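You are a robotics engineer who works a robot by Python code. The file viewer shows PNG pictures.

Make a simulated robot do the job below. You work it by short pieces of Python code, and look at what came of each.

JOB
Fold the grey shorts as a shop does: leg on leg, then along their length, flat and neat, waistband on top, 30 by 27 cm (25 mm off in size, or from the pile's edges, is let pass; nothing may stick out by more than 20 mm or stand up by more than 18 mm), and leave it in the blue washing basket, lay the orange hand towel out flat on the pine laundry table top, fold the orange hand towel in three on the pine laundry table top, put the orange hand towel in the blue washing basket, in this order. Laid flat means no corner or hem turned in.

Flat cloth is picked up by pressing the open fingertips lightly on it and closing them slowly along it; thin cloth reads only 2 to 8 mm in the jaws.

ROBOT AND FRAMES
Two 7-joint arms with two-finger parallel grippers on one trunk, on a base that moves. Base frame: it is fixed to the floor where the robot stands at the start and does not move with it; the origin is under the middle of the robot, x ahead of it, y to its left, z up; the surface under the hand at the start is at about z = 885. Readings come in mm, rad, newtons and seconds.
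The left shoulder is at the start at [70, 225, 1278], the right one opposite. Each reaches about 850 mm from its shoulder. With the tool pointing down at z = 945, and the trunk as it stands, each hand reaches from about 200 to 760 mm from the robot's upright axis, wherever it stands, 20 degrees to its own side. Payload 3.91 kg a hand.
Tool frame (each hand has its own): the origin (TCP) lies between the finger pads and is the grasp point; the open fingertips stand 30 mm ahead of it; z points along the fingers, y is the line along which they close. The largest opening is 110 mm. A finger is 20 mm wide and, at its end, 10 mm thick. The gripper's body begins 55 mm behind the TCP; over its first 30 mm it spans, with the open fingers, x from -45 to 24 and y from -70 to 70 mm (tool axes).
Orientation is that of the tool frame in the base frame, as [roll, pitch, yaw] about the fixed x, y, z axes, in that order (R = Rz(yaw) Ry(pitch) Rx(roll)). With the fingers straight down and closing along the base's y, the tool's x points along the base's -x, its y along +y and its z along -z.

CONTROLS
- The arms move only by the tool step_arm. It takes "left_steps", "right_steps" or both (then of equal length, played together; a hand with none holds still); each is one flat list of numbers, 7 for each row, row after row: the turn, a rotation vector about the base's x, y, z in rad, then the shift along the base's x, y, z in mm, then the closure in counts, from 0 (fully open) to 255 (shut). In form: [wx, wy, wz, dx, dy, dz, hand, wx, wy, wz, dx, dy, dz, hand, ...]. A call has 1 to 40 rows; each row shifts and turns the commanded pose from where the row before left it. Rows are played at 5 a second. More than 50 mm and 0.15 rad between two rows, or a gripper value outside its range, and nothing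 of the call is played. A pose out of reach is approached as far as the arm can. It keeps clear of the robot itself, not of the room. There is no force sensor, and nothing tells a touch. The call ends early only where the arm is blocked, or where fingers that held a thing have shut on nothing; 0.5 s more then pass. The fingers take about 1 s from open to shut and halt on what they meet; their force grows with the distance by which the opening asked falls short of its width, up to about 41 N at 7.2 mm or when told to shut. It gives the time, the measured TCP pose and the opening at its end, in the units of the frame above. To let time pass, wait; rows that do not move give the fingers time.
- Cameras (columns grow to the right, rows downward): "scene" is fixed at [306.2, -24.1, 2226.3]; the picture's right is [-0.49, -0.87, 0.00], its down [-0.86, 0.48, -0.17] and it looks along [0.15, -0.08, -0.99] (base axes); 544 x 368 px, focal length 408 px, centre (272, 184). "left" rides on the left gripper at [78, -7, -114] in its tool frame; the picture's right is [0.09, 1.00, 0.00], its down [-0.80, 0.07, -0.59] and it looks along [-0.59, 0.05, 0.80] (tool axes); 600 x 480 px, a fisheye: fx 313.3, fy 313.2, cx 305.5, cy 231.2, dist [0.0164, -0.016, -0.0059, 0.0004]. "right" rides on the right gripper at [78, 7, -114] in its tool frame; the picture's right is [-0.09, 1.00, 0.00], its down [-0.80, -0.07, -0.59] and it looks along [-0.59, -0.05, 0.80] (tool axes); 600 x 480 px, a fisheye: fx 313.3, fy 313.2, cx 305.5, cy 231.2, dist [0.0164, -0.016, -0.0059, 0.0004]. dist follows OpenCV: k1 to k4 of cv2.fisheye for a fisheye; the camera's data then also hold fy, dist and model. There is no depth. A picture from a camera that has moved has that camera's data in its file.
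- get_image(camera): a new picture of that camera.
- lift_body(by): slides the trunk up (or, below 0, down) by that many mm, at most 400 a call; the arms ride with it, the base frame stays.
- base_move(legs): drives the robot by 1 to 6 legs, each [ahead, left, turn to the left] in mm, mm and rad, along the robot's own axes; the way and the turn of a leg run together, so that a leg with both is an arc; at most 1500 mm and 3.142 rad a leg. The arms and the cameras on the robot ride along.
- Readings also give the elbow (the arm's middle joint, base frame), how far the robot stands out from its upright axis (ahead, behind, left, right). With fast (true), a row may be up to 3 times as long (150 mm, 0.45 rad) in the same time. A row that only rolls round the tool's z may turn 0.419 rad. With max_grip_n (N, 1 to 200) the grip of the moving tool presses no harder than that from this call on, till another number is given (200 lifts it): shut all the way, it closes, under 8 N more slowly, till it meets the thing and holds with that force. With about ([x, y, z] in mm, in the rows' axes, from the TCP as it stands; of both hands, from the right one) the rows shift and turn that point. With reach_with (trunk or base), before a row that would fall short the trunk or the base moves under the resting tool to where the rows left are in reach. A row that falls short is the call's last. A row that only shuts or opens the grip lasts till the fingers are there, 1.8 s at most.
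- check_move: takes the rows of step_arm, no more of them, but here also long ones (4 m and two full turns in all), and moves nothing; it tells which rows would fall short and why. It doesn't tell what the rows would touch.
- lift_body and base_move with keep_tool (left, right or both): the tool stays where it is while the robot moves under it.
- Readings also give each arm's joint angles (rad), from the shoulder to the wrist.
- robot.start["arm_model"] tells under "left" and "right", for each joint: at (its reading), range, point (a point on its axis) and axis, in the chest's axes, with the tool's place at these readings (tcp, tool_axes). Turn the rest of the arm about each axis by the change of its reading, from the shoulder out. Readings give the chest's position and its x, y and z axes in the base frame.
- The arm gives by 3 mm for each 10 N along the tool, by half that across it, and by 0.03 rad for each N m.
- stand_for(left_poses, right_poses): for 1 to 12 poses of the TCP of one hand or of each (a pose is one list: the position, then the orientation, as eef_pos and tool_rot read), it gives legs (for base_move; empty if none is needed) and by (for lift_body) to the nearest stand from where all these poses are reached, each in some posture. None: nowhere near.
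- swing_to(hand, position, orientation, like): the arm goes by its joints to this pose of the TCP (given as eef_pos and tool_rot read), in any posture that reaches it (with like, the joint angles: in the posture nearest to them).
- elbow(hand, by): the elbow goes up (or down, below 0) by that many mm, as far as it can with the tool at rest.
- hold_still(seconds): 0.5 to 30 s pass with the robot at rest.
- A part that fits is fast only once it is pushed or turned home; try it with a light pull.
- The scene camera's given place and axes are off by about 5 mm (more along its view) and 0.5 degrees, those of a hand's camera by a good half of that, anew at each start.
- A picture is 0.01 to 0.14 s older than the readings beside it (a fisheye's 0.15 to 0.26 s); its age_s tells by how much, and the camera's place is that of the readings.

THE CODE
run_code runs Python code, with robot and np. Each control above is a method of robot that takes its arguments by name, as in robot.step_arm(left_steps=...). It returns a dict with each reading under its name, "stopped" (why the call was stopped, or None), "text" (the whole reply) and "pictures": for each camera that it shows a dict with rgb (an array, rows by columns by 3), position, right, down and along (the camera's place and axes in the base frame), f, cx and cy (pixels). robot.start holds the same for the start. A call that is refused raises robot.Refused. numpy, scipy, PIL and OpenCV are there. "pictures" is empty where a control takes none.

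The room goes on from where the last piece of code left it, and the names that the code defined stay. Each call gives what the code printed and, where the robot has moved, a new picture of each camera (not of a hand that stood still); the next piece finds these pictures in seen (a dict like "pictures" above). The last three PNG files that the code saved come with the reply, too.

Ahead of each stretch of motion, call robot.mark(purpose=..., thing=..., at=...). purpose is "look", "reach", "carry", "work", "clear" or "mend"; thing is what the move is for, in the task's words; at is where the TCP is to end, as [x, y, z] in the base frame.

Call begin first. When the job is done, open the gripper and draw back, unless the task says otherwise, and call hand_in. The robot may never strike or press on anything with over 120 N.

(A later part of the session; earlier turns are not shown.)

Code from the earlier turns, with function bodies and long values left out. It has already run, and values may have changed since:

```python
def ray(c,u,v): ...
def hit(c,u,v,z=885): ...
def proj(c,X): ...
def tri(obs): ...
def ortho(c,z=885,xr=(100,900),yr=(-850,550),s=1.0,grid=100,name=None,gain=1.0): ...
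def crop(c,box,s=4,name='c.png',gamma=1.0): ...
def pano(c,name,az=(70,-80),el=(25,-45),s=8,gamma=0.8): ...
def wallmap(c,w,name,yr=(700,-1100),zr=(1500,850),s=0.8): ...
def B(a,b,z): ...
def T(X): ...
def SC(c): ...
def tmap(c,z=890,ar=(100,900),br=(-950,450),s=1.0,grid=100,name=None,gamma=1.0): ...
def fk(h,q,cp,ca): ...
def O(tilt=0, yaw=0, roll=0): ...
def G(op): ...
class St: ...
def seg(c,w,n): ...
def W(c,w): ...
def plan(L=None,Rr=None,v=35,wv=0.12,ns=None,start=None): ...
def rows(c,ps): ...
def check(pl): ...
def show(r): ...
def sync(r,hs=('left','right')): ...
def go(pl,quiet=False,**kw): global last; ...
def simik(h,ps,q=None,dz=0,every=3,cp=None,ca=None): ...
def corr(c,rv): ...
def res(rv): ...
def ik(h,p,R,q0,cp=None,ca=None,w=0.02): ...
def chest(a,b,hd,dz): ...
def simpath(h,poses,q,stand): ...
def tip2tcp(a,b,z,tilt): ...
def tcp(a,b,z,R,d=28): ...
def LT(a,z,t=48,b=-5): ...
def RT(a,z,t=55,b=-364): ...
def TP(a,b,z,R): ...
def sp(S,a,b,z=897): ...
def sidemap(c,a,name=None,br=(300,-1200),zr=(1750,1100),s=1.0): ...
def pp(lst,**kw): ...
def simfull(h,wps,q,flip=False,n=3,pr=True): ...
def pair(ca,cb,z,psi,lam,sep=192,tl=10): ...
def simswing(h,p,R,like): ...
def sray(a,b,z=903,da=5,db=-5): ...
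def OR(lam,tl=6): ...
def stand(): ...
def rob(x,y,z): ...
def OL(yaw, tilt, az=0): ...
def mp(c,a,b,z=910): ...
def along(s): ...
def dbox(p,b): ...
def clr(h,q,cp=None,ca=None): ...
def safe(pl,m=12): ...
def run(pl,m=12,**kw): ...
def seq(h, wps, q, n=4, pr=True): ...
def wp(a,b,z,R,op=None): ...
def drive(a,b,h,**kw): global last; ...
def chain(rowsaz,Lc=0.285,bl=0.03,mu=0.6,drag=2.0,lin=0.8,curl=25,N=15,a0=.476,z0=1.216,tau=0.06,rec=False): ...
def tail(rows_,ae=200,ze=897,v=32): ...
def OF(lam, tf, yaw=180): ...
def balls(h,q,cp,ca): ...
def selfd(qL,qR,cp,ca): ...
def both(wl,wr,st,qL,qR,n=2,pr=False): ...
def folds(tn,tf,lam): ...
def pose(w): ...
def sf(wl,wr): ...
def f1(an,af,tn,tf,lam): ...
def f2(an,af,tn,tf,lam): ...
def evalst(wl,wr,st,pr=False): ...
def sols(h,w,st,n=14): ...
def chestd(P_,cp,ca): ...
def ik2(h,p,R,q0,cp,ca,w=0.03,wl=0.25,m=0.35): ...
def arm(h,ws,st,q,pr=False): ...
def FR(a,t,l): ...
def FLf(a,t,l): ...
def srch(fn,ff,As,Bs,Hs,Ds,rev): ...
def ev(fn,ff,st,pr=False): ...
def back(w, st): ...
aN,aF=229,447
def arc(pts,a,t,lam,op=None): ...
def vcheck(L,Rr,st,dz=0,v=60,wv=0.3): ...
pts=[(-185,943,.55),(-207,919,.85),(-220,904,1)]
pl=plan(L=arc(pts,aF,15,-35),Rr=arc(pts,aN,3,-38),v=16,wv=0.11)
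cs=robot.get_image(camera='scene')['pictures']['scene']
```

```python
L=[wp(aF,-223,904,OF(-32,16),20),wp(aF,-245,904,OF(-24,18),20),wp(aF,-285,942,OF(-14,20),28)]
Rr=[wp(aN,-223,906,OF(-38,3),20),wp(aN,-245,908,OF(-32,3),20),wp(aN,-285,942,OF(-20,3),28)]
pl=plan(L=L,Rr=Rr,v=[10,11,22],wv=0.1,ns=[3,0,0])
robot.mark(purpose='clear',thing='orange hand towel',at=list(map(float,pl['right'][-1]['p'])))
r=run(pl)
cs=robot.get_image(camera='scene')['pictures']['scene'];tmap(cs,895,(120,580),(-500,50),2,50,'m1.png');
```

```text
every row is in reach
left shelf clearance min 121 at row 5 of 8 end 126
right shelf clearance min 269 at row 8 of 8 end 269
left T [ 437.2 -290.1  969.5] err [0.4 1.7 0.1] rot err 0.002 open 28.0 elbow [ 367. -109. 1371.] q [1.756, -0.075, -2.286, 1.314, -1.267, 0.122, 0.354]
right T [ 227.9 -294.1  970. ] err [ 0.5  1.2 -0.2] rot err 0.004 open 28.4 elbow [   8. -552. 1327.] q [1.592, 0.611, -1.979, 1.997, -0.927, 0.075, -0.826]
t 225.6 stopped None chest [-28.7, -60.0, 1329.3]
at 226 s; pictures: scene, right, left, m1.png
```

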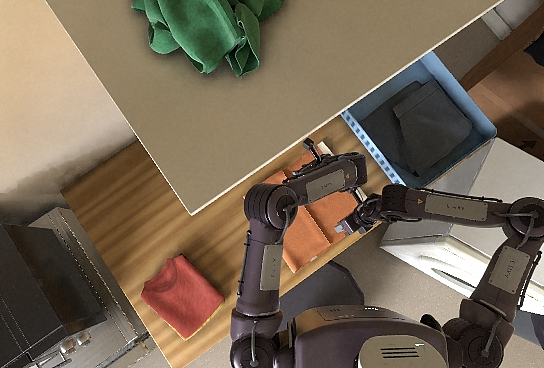

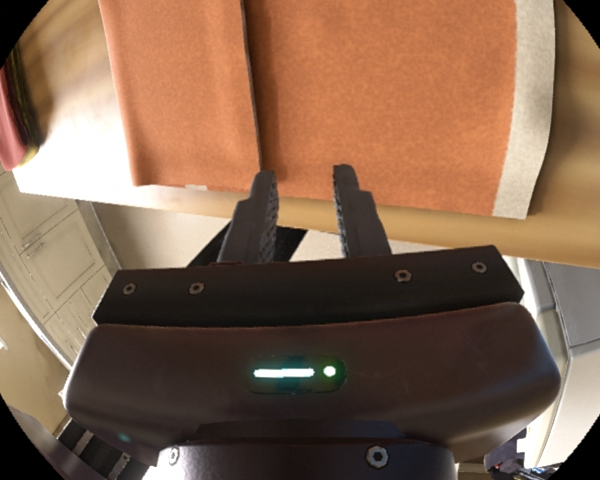

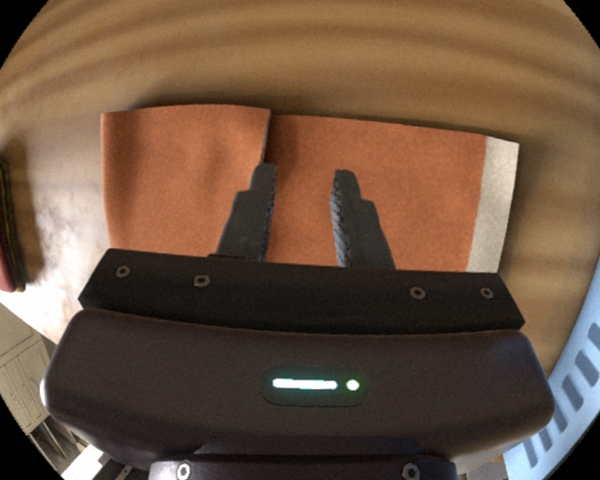

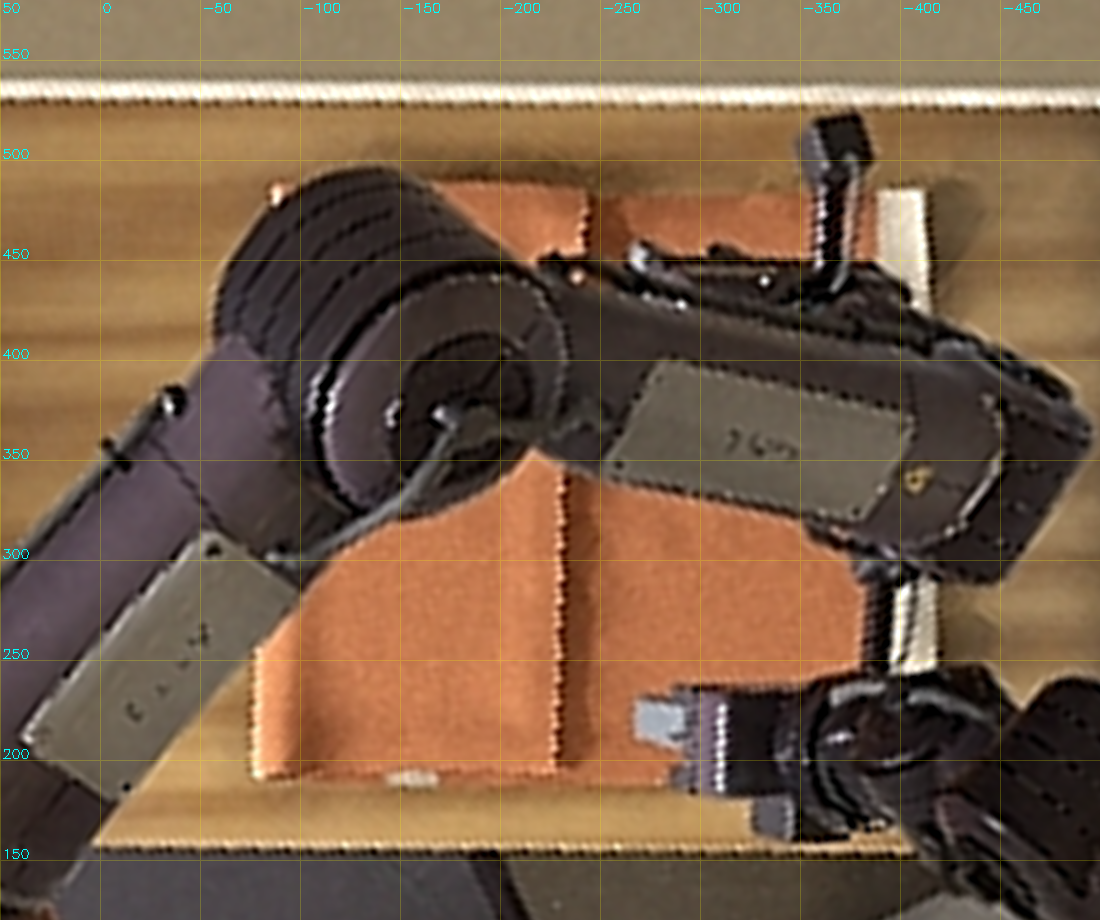

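```python
cl=seen['left'];cr=seen['right']
for nm,c,pts in(('L',cl,[(519,143),(487,137),(271,108),(101,113),(497,272)]),('R',cr,[(527,218),(547,150),(553,60),(134,185),(262,168)])):
    print(nm,[T(hit(c,u,v,890)).round(1)[:2].tolist() for u,v in pts])
aN,aF=227,446
def foldR(bN,bF,lamN,lamF,tn,tf):
    f=lambda be:[(-392,925,0),(-350,968,.1),(-290,992,.3),(-225,992,.5),(be-70,965,.75),(be-25,930,.92),(be,910,1)]
    return [wp(aF,-400,925,OF(0,tf),38),wp(aF,-409,888,OF(0,tf),38)]+arc(f(bF),aF,tf,lamF),[wp(aN,-400,925,OF(0,tn),38),wp(aN,-411,886,OF(0,tn),38)]+arc(f(bN),aN,tn,lamN)
for prm in[(-90,-105,0,30,3,22),(-90,-105,8,30,3,22),(-90,-105,8,30,10,22),(-90,-105,15,30,0,18),(-90,-105,8,30,-6,15)]:
    L,Rr=foldR(*prm);pl=plan(L=L,Rr=Rr,v=40);print(prm,len(pl['left']));check(pl)
```

```text
L [[491.9, -418.0], [491.0, -392.8], [493.4, -244.1], [495.0, -72.4], [398.2, -420.7]]
R [[198.3, -418.5], [247.0, -421.1], [302.2, -418.1], [195.6, -69.3], [216.7, -228.3]]
(-90, -105, 0, 30, 3, 22) 18
every row is in reach
(-90, -105, 8, 30, 3, 22) 18
right hand would fall short: row 18 (row 18: the arm would meet the robot's body; short by 31.0 mm and 0.017 rad; another posture of the arm reaches the last pose; with reach_with the robot looks for a place from which the rows are in reach)
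(-90, -105, 8, 30, 10, 22) 19
right hand would fall short: row 19 (row 19: the arm would meet the robot's body; short by 31.0 mm and 0.017 rad; another posture of the arm reaches the last pose; with reach_with the robot looks for a place from which the rows are in reach)
(-90, -105, 15, 30, 0, 18) 18
right hand would fall short: row 16, 17, 18 (row 16: the arm would meet the robot's body; short by 10.0 mm and 0.0 rad; the last pose is in reach with the trunk moved by 50.0 mm; with reach_with the robot looks for a place from which the rows are in reach)
(-90, -105, 8, 30, -6, 15) 19
right hand would fall short: row 18, 19 (row 18: the arm would meet the robot's body; short by 8.0 mm and 0.0 rad; the last pose is in reach with the trunk moved by 50.0 mm; with reach_with the robot looks for a place from which the rows are in reach)
at 226 s; pictures: scene
```

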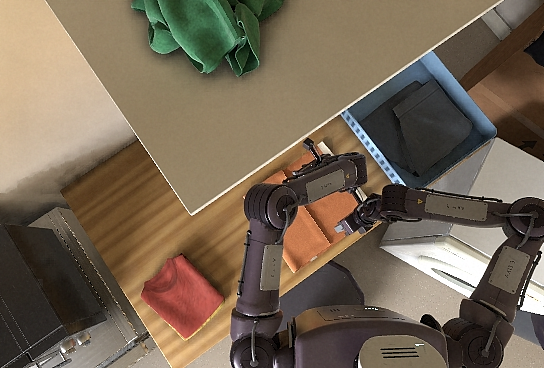

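```python
tf=22
L=[wp(aF,-385,932,OF(-4,tf),38),wp(aF,-412,906,OF(0,tf),38),wp(aF,-412,888.5,OF(0,tf),38)]
Rr=[wp(aN,-385,932,OF(-5,3),38),wp(aN,-413,903,OF(0,3),38),wp(aN,-413,885.5,OF(0,3),38)]
pl=plan(L=L,Rr=Rr,v=[35,20,8])
robot.mark(purpose='reach',thing='orange hand towel',at=list(map(float,pl['right'][-1]['p'])))
r=run(pl)
```

```text
every row is in reach
left shelf clearance min 129 at row 1 of 8 end 153
right shelf clearance min 270 at row 1 of 8 end 276
left T [ 435.1 -411.4  919.1] err [0.3 0.6 2.8] rot err 0.008 open 38.0 elbow [ 322. -148. 1281.] q [1.436, -0.265, -2.107, 0.726, -1.18, -0.113, 0.129]
right T [ 225.2 -412.7  918.3] err [-0.2  0.3  2.8] rot err 0.006 open 37.6 elbow [  10. -551. 1334.] q [1.632, 0.595, -2.157, 1.85, -0.977, -0.126, -0.977]
t 227.8 stopped None chest [-30.6, -60.1, 1329.2]
at 228 s; pictures: scene, right, left
```

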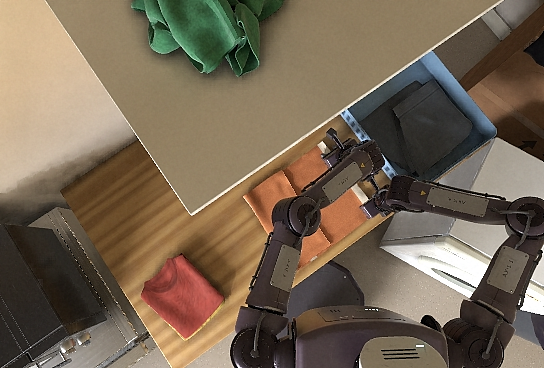

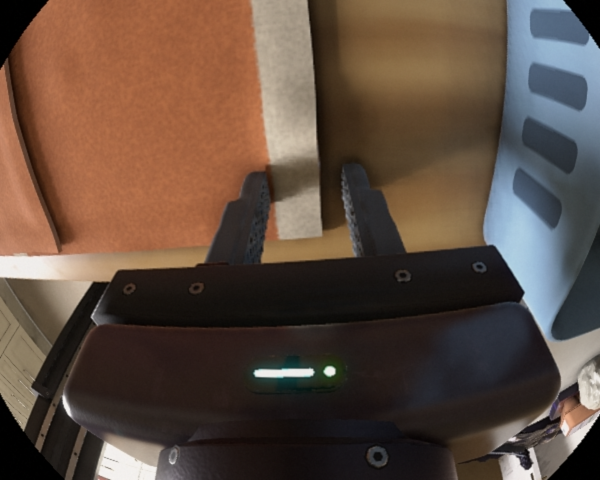

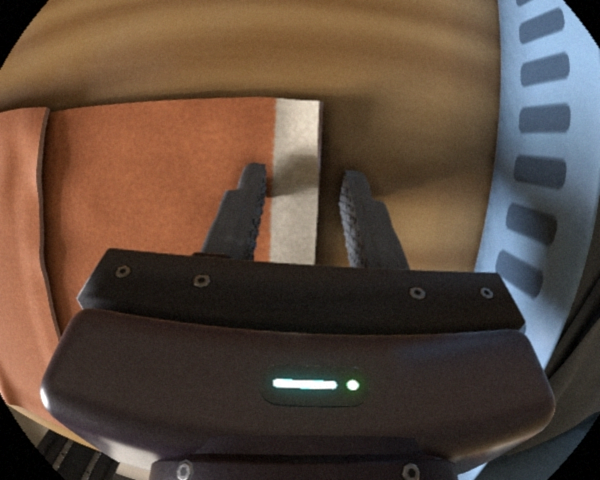

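```python
pl=plan(L=[wp(aF,-399,889,OF(0,tf),0)],Rr=[wp(aN,-400,886,OF(0,3),0)],ns=[10])
r=go(pl)
if min(r['left_opening'],r['right_opening'])>1.5:
    pts=[(-397,903,0),(-386,932,.03),(-352,970,.12)]
    pl=plan(L=arc(pts,aF,tf,30),Rr=arc(pts,aN,3,0),v=[10,16,20])
    robot.mark(purpose='work',thing='orange hand towel',at=list(map(float,B(*wp(aN,-92,910,OF(0,3))[0]))))
    r=run(pl)
```

```text
left T [ 434.9 -400.1  919.6] err [ 0.1 -1.1  2.8] rot err 0.008 open 3.6 elbow [ 340. -136. 1287.] q [1.461, -0.195, -2.086, 0.852, -1.175, -0.155, 0.171]
right T [ 227.3 -400.6  919.9] err [ 1.9 -0.6  3.9] rot err 0.011 open 7.2 elbow [  17. -547. 1333.] q [1.625, 0.567, -2.143, 1.869, -0.993, -0.154, -0.927]
t 230.2 stopped None chest [-30.5, -60.5, 1329.0]
every row is in reach
left shelf clearance min 114 at row 6 of 7 end 114
right shelf clearance min 249 at row 7 of 7 end 249
left T [ 435.4 -347.3  998.1] err [0.7 2.9 0.3] rot err 0.007 open 3.6 elbow [ 402.  -67. 1340.] q [1.628, 0.119, -1.923, 1.372, -1.293, -0.264, 0.318]
right T [ 225.9 -350.  1000.2] err [0.4 2.  0.2] rot err 0.008 open 4.0 elbow [  26. -540. 1370.] q [1.754, 0.534, -2.002, 2.058, -1.168, -0.063, -0.693]
t 232.0 stopped None chest [-28.6, -58.8, 1329.3]
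at 232 s; pictures: scene, right, left
```

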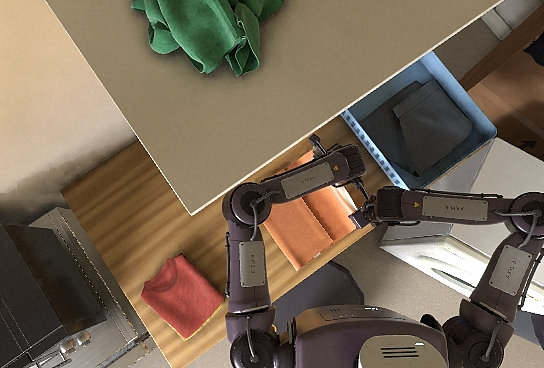

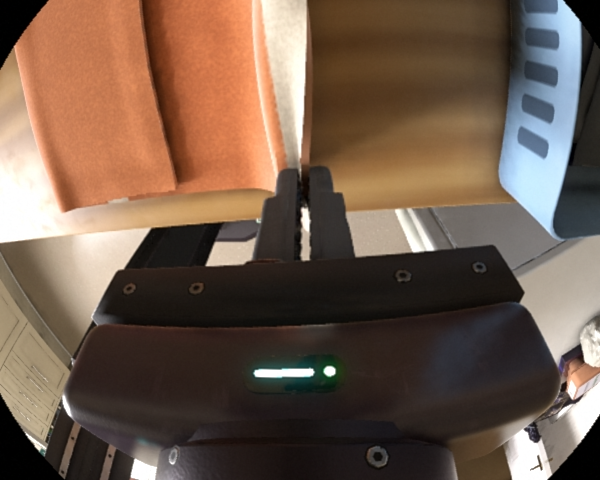

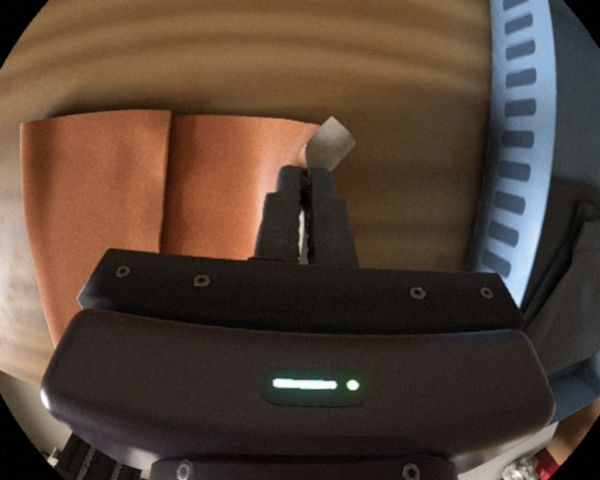

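```python
f=lambda be:[(-295,992,.3),(-230,992,.5),(be-70,966,.75),(be-25,931,.92),(be,912,1)]
pl=plan(L=arc(f(-110),aF,tf,32),Rr=arc(f(-98),aN,3,0),v=[26,26,24,20,14])
r=run(pl)
cs=robot.get_image(camera='scene')['pictures']['scene'];tmap(cs,898,(120,580),(-400,100),2,50,'m1.png');
```

```text
every row is in reach
left shelf clearance min 79 at row 8 of 15 end 162
right shelf clearance min 238 at row 6 of 15 end 263
left T [436.4 -91.8 936.4] err [1.7 3.5 0.8] rot err 0.007 open 3.6 elbow [ 372.  290. 1303.] q [1.356, 1.377, -2.166, 2.21, -0.129, -0.592, -0.583]
right T [227.1 -94.3 942.4] err [1.7 3.7 0.4] rot err 0.006 open 4.4 elbow [ 177. -358. 1311.] q [1.529, -0.274, -1.962, 1.785, -1.203, -0.175, -0.134]
t 235.8 stopped None chest [-28.6, -54.9, 1329.9]
at 236 s; pictures: scene, right, left, m1.png
```

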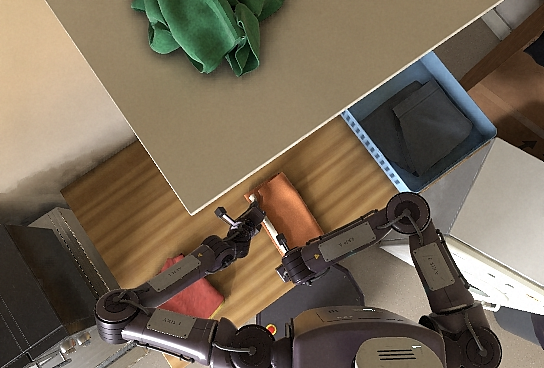

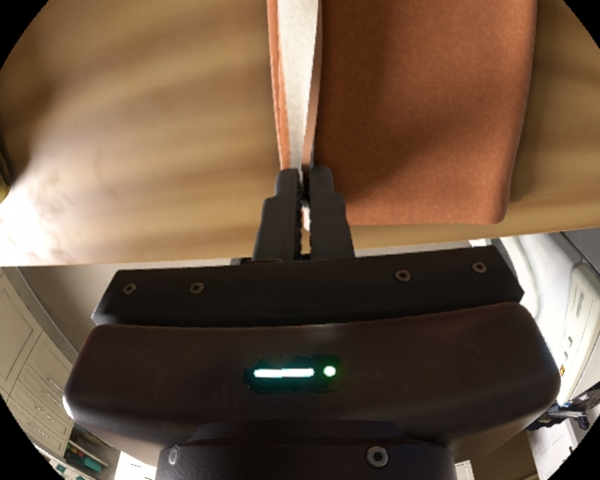

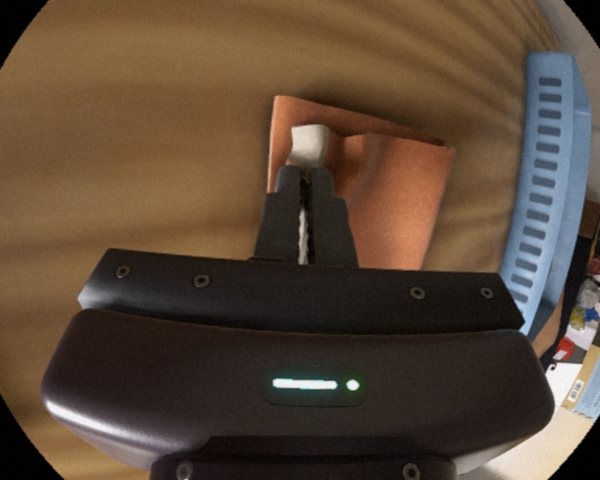

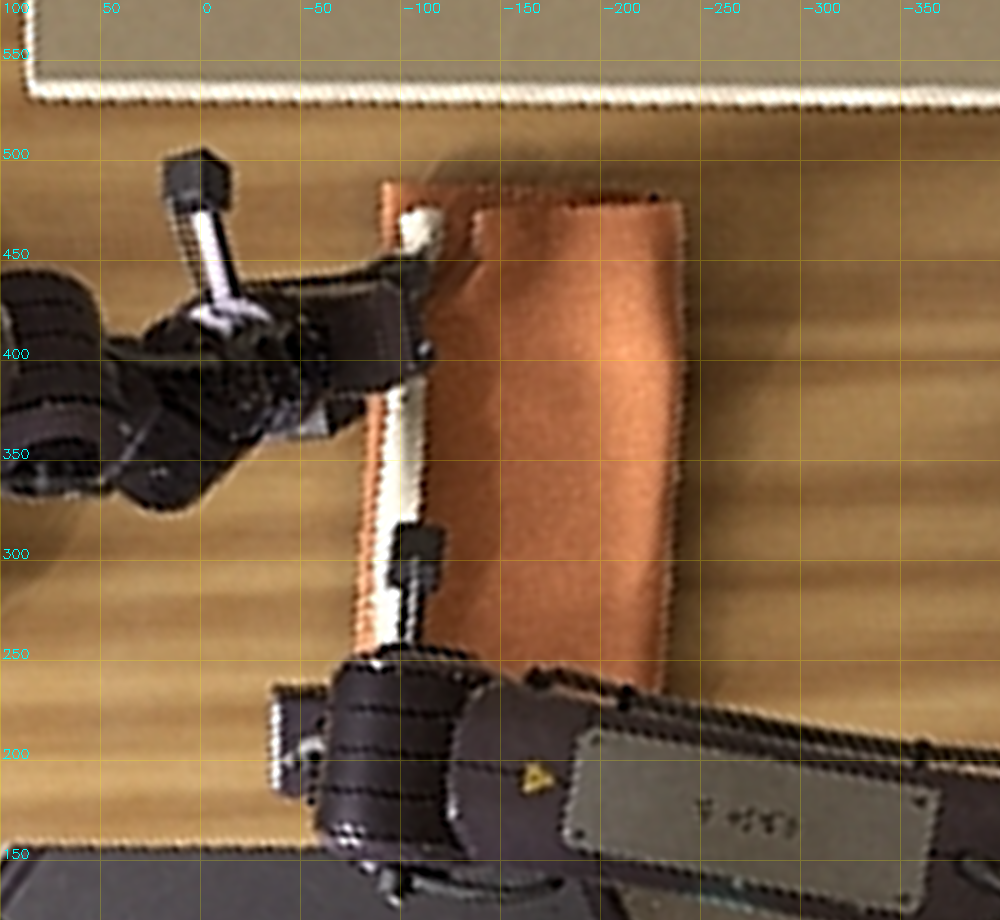

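```python
pR=[(-120,935,1),(-165,962,1),(-138,930,1),(-118,909,1)];pL=[(-132,935,1),(-177,962,.85),(-150,930,1),(-131,909,1.1)]
pl=plan(L=arc(pL,aF,tf,32),Rr=arc(pR,aN,3,7),v=[18,24,20,13])
robot.mark(purpose='mend',thing='orange hand towel',at=list(map(float,pl['right'][-1]['p'])))
r=run(pl)
cs=robot.get_image(camera='scene')['pictures']['scene'];tmap(cs,898,(120,580),(-400,100),2,50,'m1.png');
```

```text
every row is in reach
left shelf clearance min 95 at row 5 of 11 end 165
right shelf clearance min 254 at row 5 of 11 end 260
left T [ 435.8 -111.5  932.3] err [1.1 3.5 0.6] rot err 0.006 open 3.6 elbow [ 382.  276. 1297.] q [1.312, 1.314, -2.169, 2.173, -0.012, -0.585, -0.604]
right T [ 227.  -111.5  938.7] err [ 1.5  2.8 -0. ] rot err 0.002 open 4.4 elbow [ 183. -336. 1326.] q [1.585, -0.356, -2.016, 1.754, -1.244, -0.136, -0.084]
t 238.6 stopped None chest [-28.9, -55.2, 1330.8]
at 239 s; pictures: scene, right, left, m1.png
```

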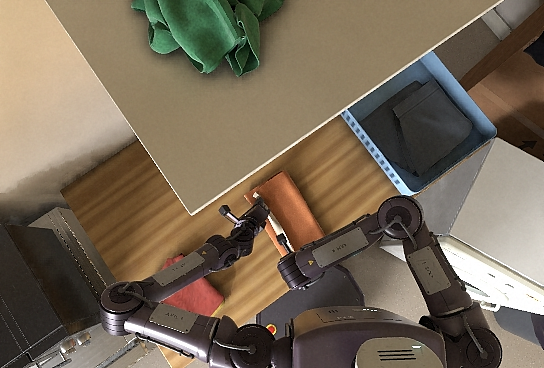

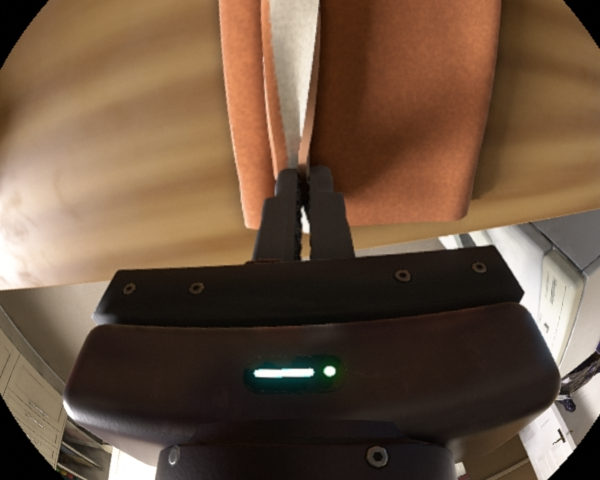

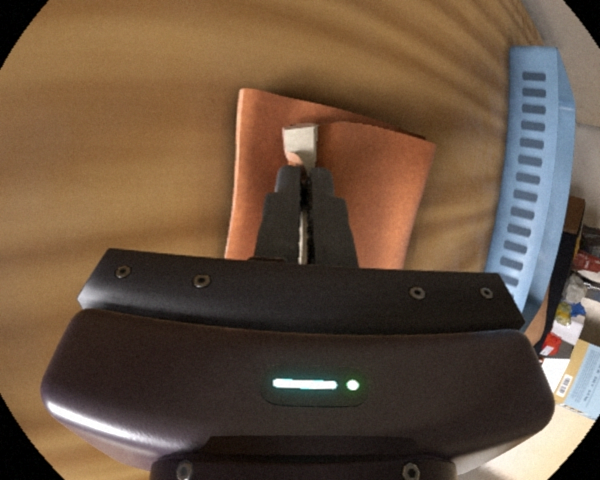

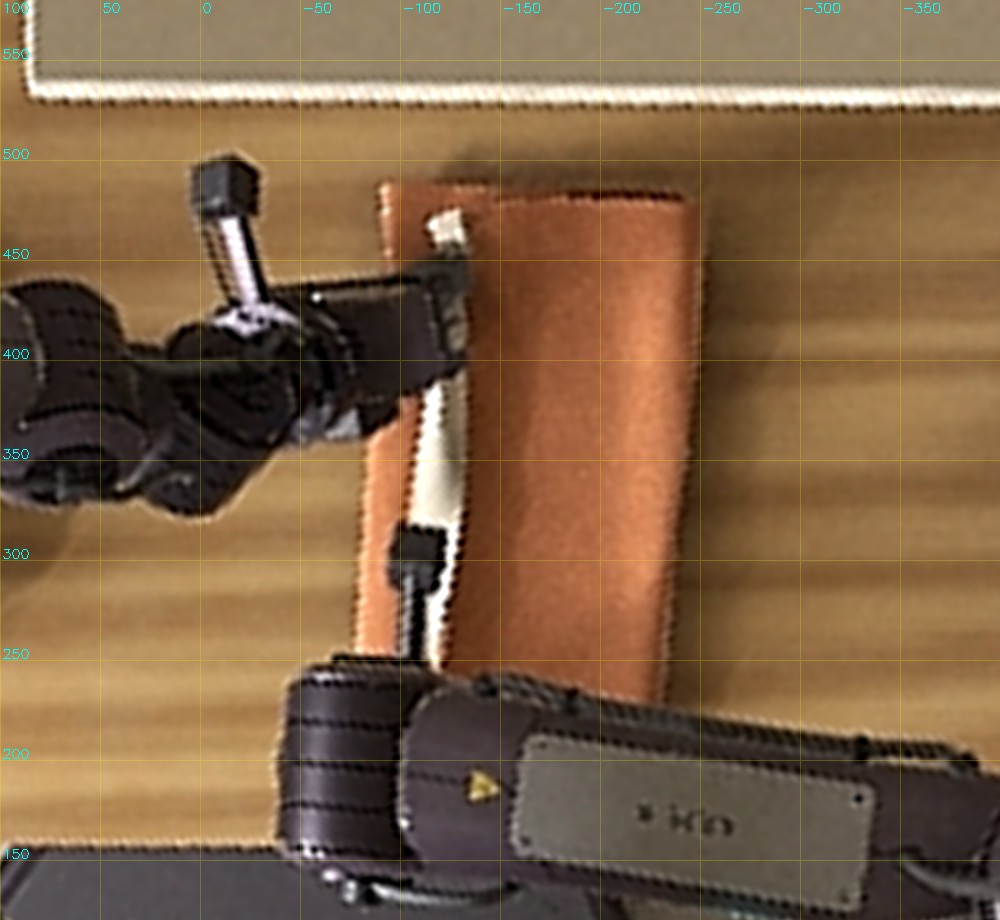

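```python
pR=[(-170,962,.6),(-255,1003,0),(-205,982,.3),(-152,943,.8),(-119,911,1)];pL=[(-182,962,.8),(-265,1003,.4),(-215,982,.65),(-163,943,.95),(-129,910,1.1)]
pl=plan(L=arc(pL,aF+1,tf,32),Rr=arc(pR,aN-1,3,7),v=[28,30,24,22,16])
robot.mark(purpose='mend',thing='orange hand towel',at=list(map(float,pl['right'][-1]['p'])))
r=run(pl)
cs=robot.get_image(camera='scene')['pictures']['scene'];tmap(cs,898,(120,580),(-400,100),2,50,'m1.png');
```

```text
every row is in reach
left shelf clearance min 62 at row 6 of 18 end 164
right shelf clearance min 234 at row 7 of 18 end 260
left T [ 436.6 -109.   933.1] err [0.8 3.9 0.4] rot err 0.003 open 3.6 elbow [ 381.  278. 1297.] q [1.325, 1.325, -2.171, 2.182, -0.03, -0.59, -0.593]
right T [ 226.8 -113.4  941.2] err [2.3 2.  0.5] rot err 0.006 open 4.0 elbow [ 183. -335. 1333.] q [1.614, -0.358, -2.018, 1.77, -1.23, -0.115, -0.07]
t 242.6 stopped None chest [-28.6, -54.7, 1329.3]
at 243 s; pictures: scene, m1.png
```

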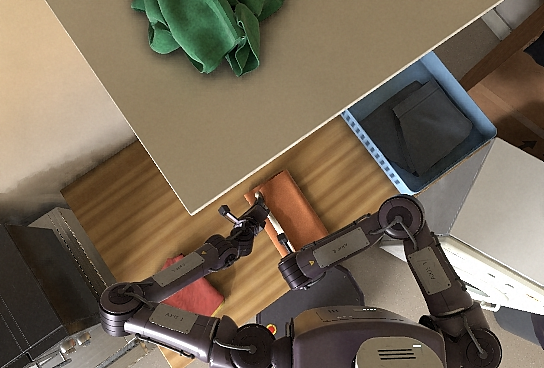

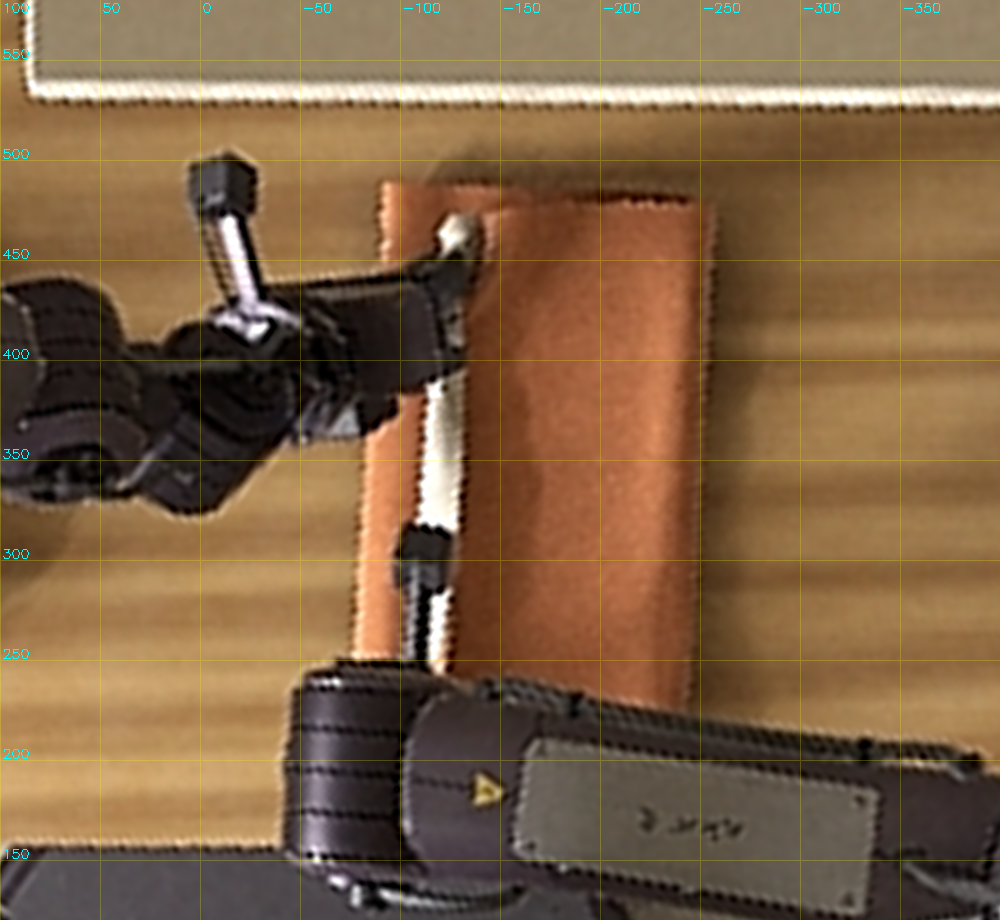

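```python
L=[wp(aF+1,-121,908,OF(36,tf),0),wp(aF+1,-117,910,OF(36,tf),22),wp(aF+1,-92,912,OF(32,tf),22),wp(aF+1,-80,955,OF(18,tf),30)]
Rr=[wp(aN-1,-116,908,OF(6,3),0),wp(aN-1,-113,908,OF(4,3),22),wp(aN-1,-96,909,OF(-2,3),22),wp(aN-1,-98,955,OF(-4,3),30)]
pl=plan(L=L,Rr=Rr,v=[10,10,10,22],wv=0.1,ns=[0,3,0,0])
robot.mark(purpose='clear',thing='orange hand towel',at=list(map(float,pl['right'][-1]['p'])))
r=run(pl)
cs=robot.get_image(camera='scene')['pictures']['scene'];tmap(cs,898,(120,580),(-400,100),2,50,'m1.png');
```

```text
every row is in reach
left shelf clearance min 105 at row 10 of 10 end 105
right shelf clearance min 259 at row 10 of 10 end 259
left T [436.  -70.8 981.5] err [0.2 0.6 0. ] rot err 0.007 open 30.4 elbow [ 377.  284. 1317.] q [1.511, 1.367, -1.997, 2.32, -0.794, -0.675, -0.211]
right T [225.3 -99.3 984.6] err [ 0.9  0.7 -0.3] rot err 0.003 open 30.4 elbow [ 167. -388. 1331.] q [1.595, -0.169, -1.859, 1.901, -1.211, -0.113, -0.133]
t 246.3 stopped None chest [-28.6, -55.9, 1329.2]
at 246 s; pictures: scene, right, left, m1.png
```

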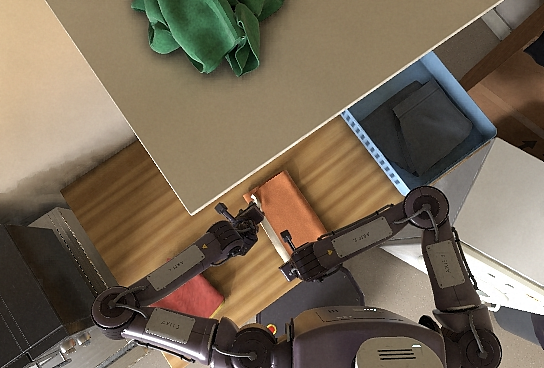

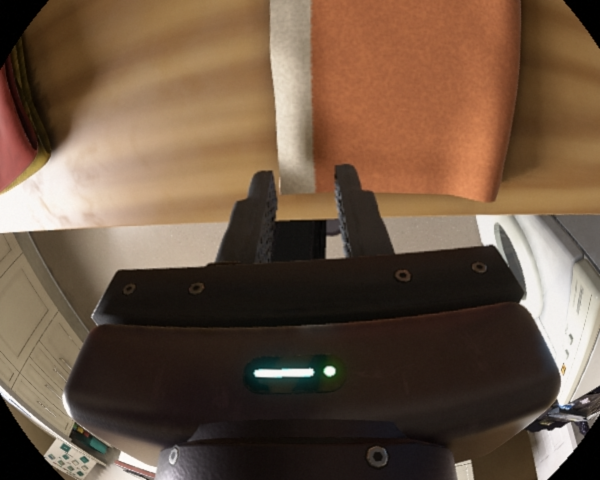

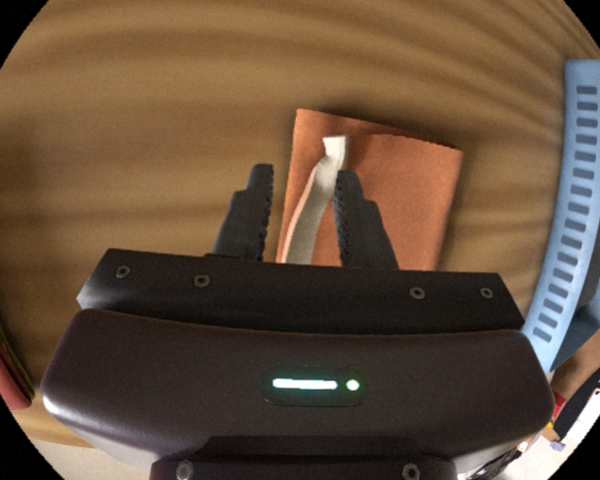

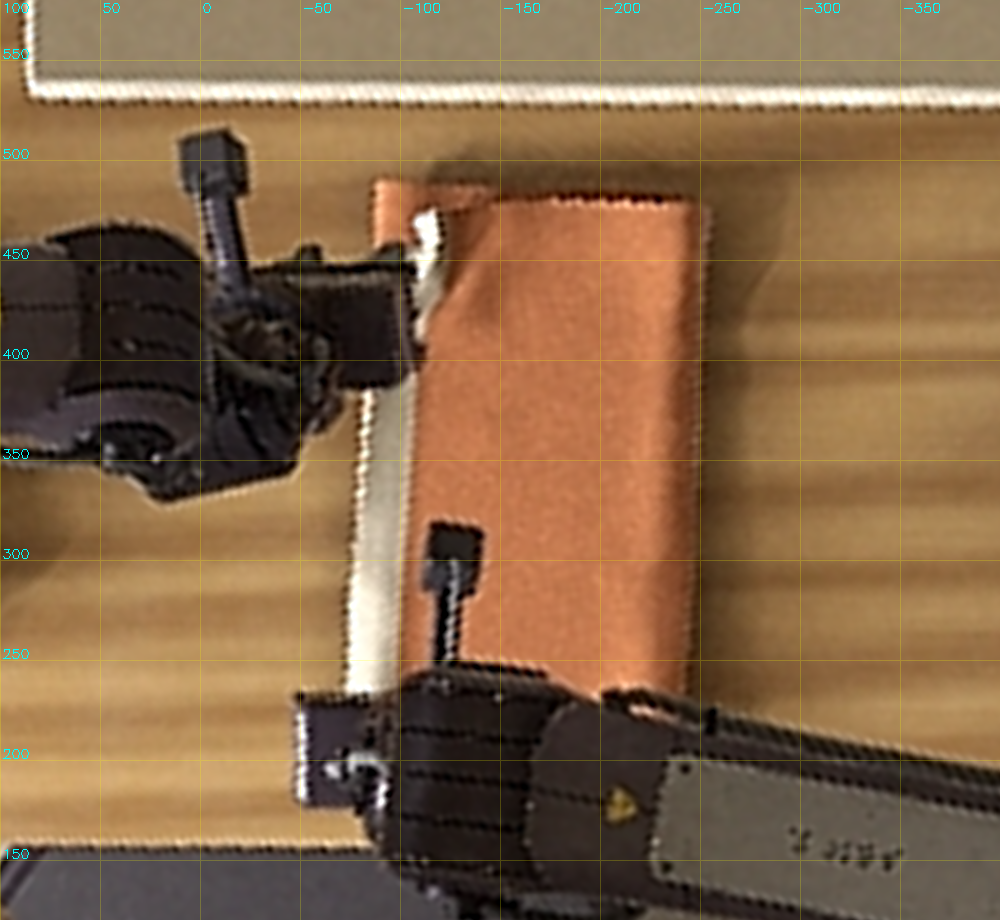

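```python
cl=seen['left'];cr=seen['right'];crop(cl,(250,90,480,280),5,'l.png');crop(cs,(238,160,298,230),14,'s.png')
```

```text
at 246 s; pictures: l.png, s.png
```

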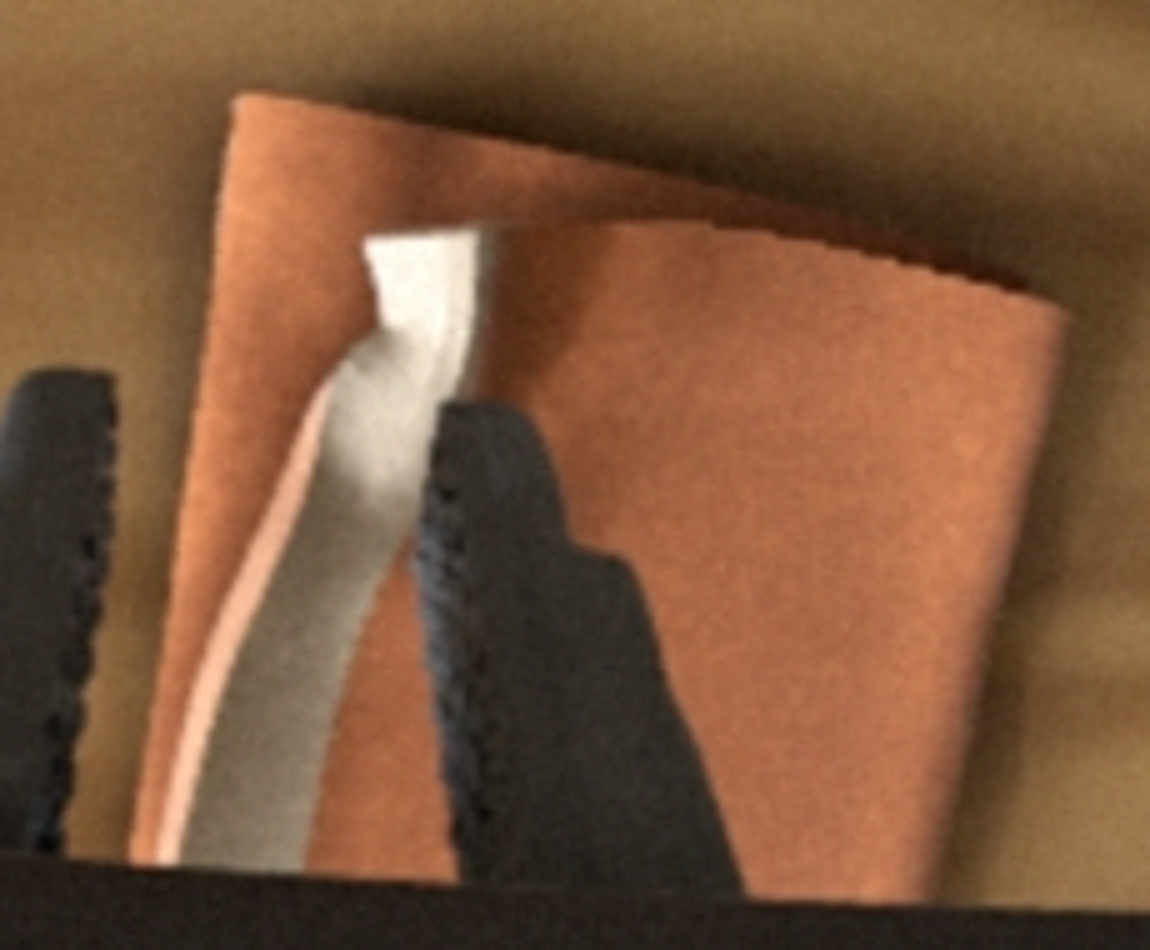

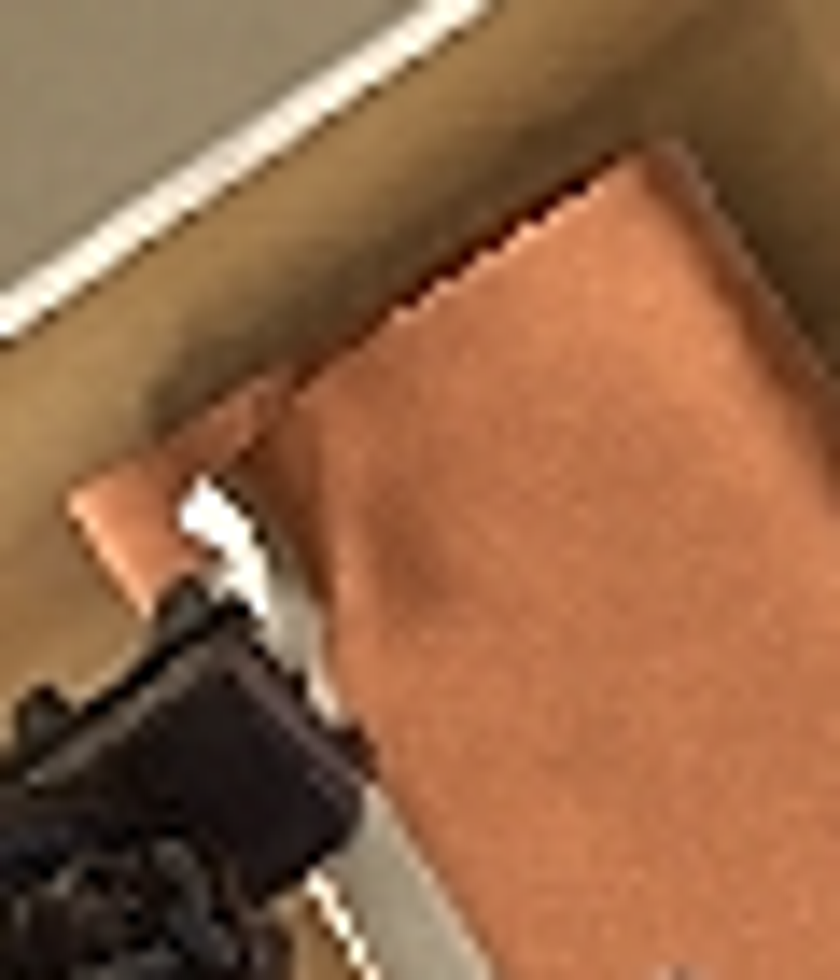

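```python
S=SC(cs)
def tr(nm,l,s): X,e=tri([(cl,250+l[0]/5-.5,90+l[1]/5-.5),(S,238+s[0]/14-.5,160+s[1]/14-.5)]);print(nm,T(X).round(1),e)
tr('ridge',(485,228),(210,478));tr('tip',(365,240),(180,520));tr('left fold',(238,95),(68,495));tr('right fold',(1065,312),(675,142))
for z in(895,905,915): print(z,[T(hit(cl,250+u/5,90+v/5,z)).round()[:2].tolist() for u,v in[(365,240),(485,228),(380,330),(330,380),(165,860),(238,95),(1065,312)]])
```

```text
ridge [ 475.4 -117.8  920.6] [4.0, 4.0]
tip [ 473.2 -107.3  905.1] [3.7, 3.7]
left fold [492.5 -88.9 902.7] [2.6, 2.6]
right fold [ 479.5 -254.   900.2] [4.1, 4.1]
895 [[477.0, -113.0], [481.0, -132.0], [464.0, -117.0], [456.0, -109.0], [384.0, -89.0], [496.0, -92.0], [484.0, -262.0]]
905 [[477.0, -109.0], [480.0, -127.0], [464.0, -112.0], [457.0, -105.0], [387.0, -86.0], [495.0, -89.0], [483.0, -250.0]]
915 [[476.0, -104.0], [480.0, -122.0], [464.0, -108.0], [457.0, -101.0], [391.0, -83.0], [493.0, -85.0], [482.0, -239.0]]
at 246 s; pictures: none, as the robot has not moved
```

```python
Rp=OF(4,8)
L=[wp(466,-113,935,Rp,0),wp(467,-116,920,Rp,0),wp(467,-125,901,Rp,0),wp(467,-125,898.5,Rp,0),wp(468,-118,901,Rp,0),wp(470,-98,902,Rp,0),wp(455,-85,945,OF(8,14),20)]
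pl=plan(L=L,v=[16,8,7,3,7,10,22],wv=0.1)
robot.mark(purpose='mend',thing='orange hand towel',at=list(map(float,B(*L[3][0]))))
r=run(pl)
cs=robot.get_image(camera='scene')['pictures']['scene'];tmap(cs,898,(120,580),(-400,100),2,50,'m1.png');
cl=robot.get_image(camera='left')['pictures']['left'];crop(cl,(230,70,480,280),4,'l.png')
```

```text
every row is in reach
left shelf clearance min 45 at row 10 of 19 end 72
left T [448.8 -80.3 973.5] err [ 1.1  0.6 -0.3] rot err 0.005 open 20.0 elbow [ 414.  229. 1318.] q [1.534, 1.15, -1.902, 2.147, -1.119, -0.454, -0.019]
right T [225.8 -99.5 984.5] err [ 1.4  0.6 -0.4] rot err 0.005 open 30.4 elbow [ 167. -388. 1331.] q [1.595, -0.169, -1.859, 1.901, -1.211, -0.113, -0.133]
t 250.7 stopped None chest [-28.0, -56.3, 1329.2]
at 251 s; pictures: scene, left, m1.png, l.png
```

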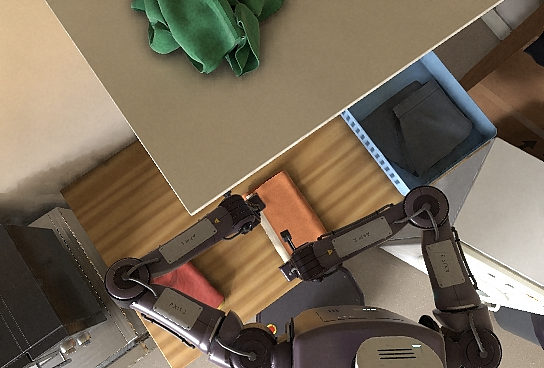

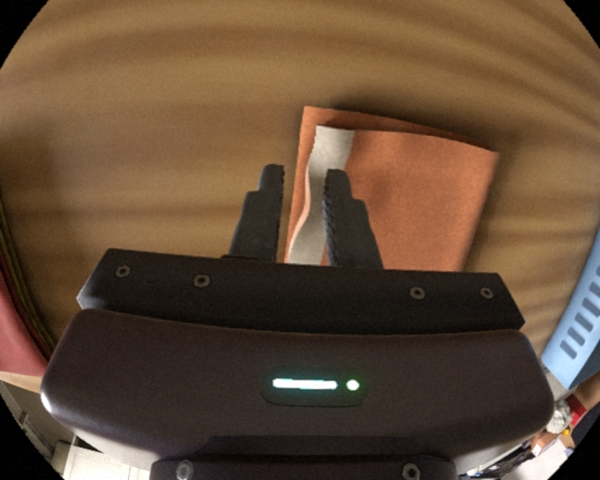

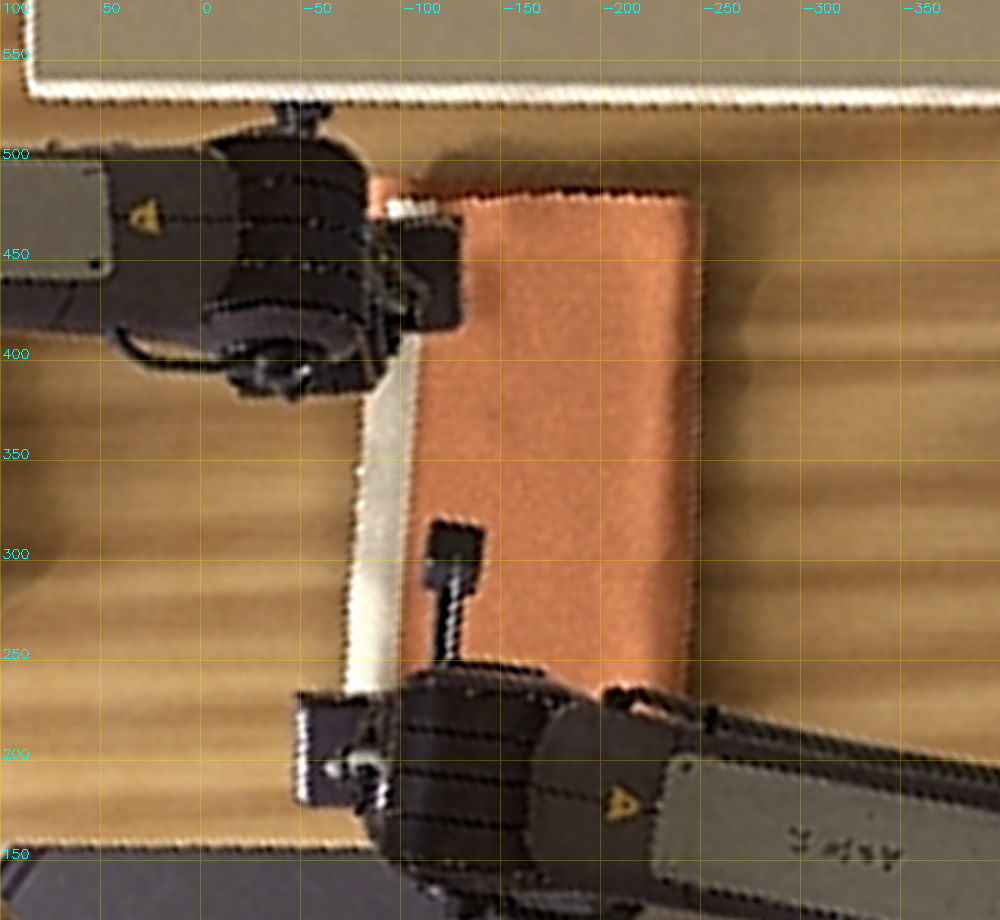

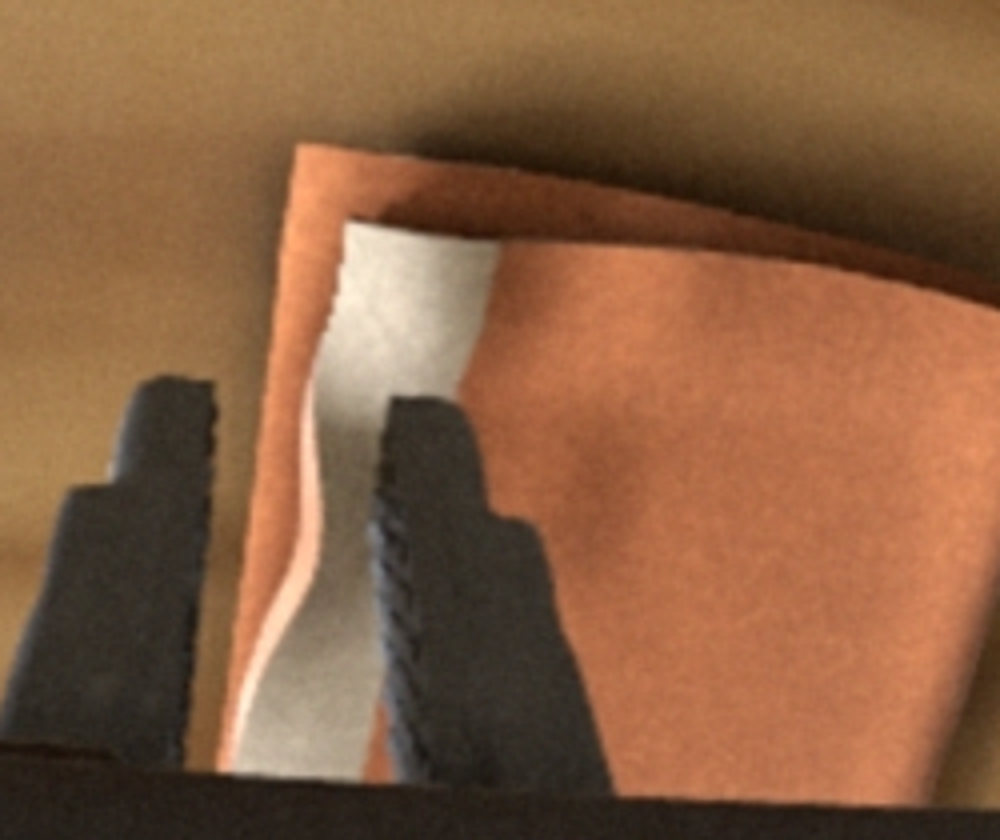

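```python
Rp=OF(6,6)
L=[wp(432,-104,922,Rp,0),wp(430,-99,903,Rp,0),wp(430,-93,895,Rp,0),wp(430,-93,895,Rp,0),wp(430,-92,906,Rp,0),wp(432,-98,950,OF(2,14),50)]
pl=plan(L=L,v=[16,9,5,5,11,22],wv=0.1,ns=[0,0,0,2,0,0])
robot.mark(purpose='work',thing='orange hand towel',at=list(map(float,B(*L[2][0]))))
r=run(pl)
cs=robot.get_image(camera='scene')['pictures']['scene'];tmap(cs,898,(120,580),(-400,100),2,50,'m1.png');
cl=robot.get_image(camera='left')['pictures']['left'];crop(cl,(230,70,480,280),4,'l.png')
```

```text
every row is in reach
left shelf clearance min 64 at row 3 of 15 end 75
left T [425.2 -96.5 979.5] err [0.5 0.5 0.4] rot err 0.005 open 50.4 elbow [ 435.  177. 1321.] q [1.557, 0.965, -1.895, 2.14, -1.299, -0.436, 0.199]
right T [225.5 -99.2 984.6] err [ 1.   0.9 -0.3] rot err 0.006 open 30.4 elbow [ 167. -387. 1331.] q [1.593, -0.173, -1.859, 1.899, -1.211, -0.113, -0.131]
t 254.3 stopped None chest [-28.2, -56.5, 1329.8]
at 254 s; pictures: scene, left, m1.png, l.png
```

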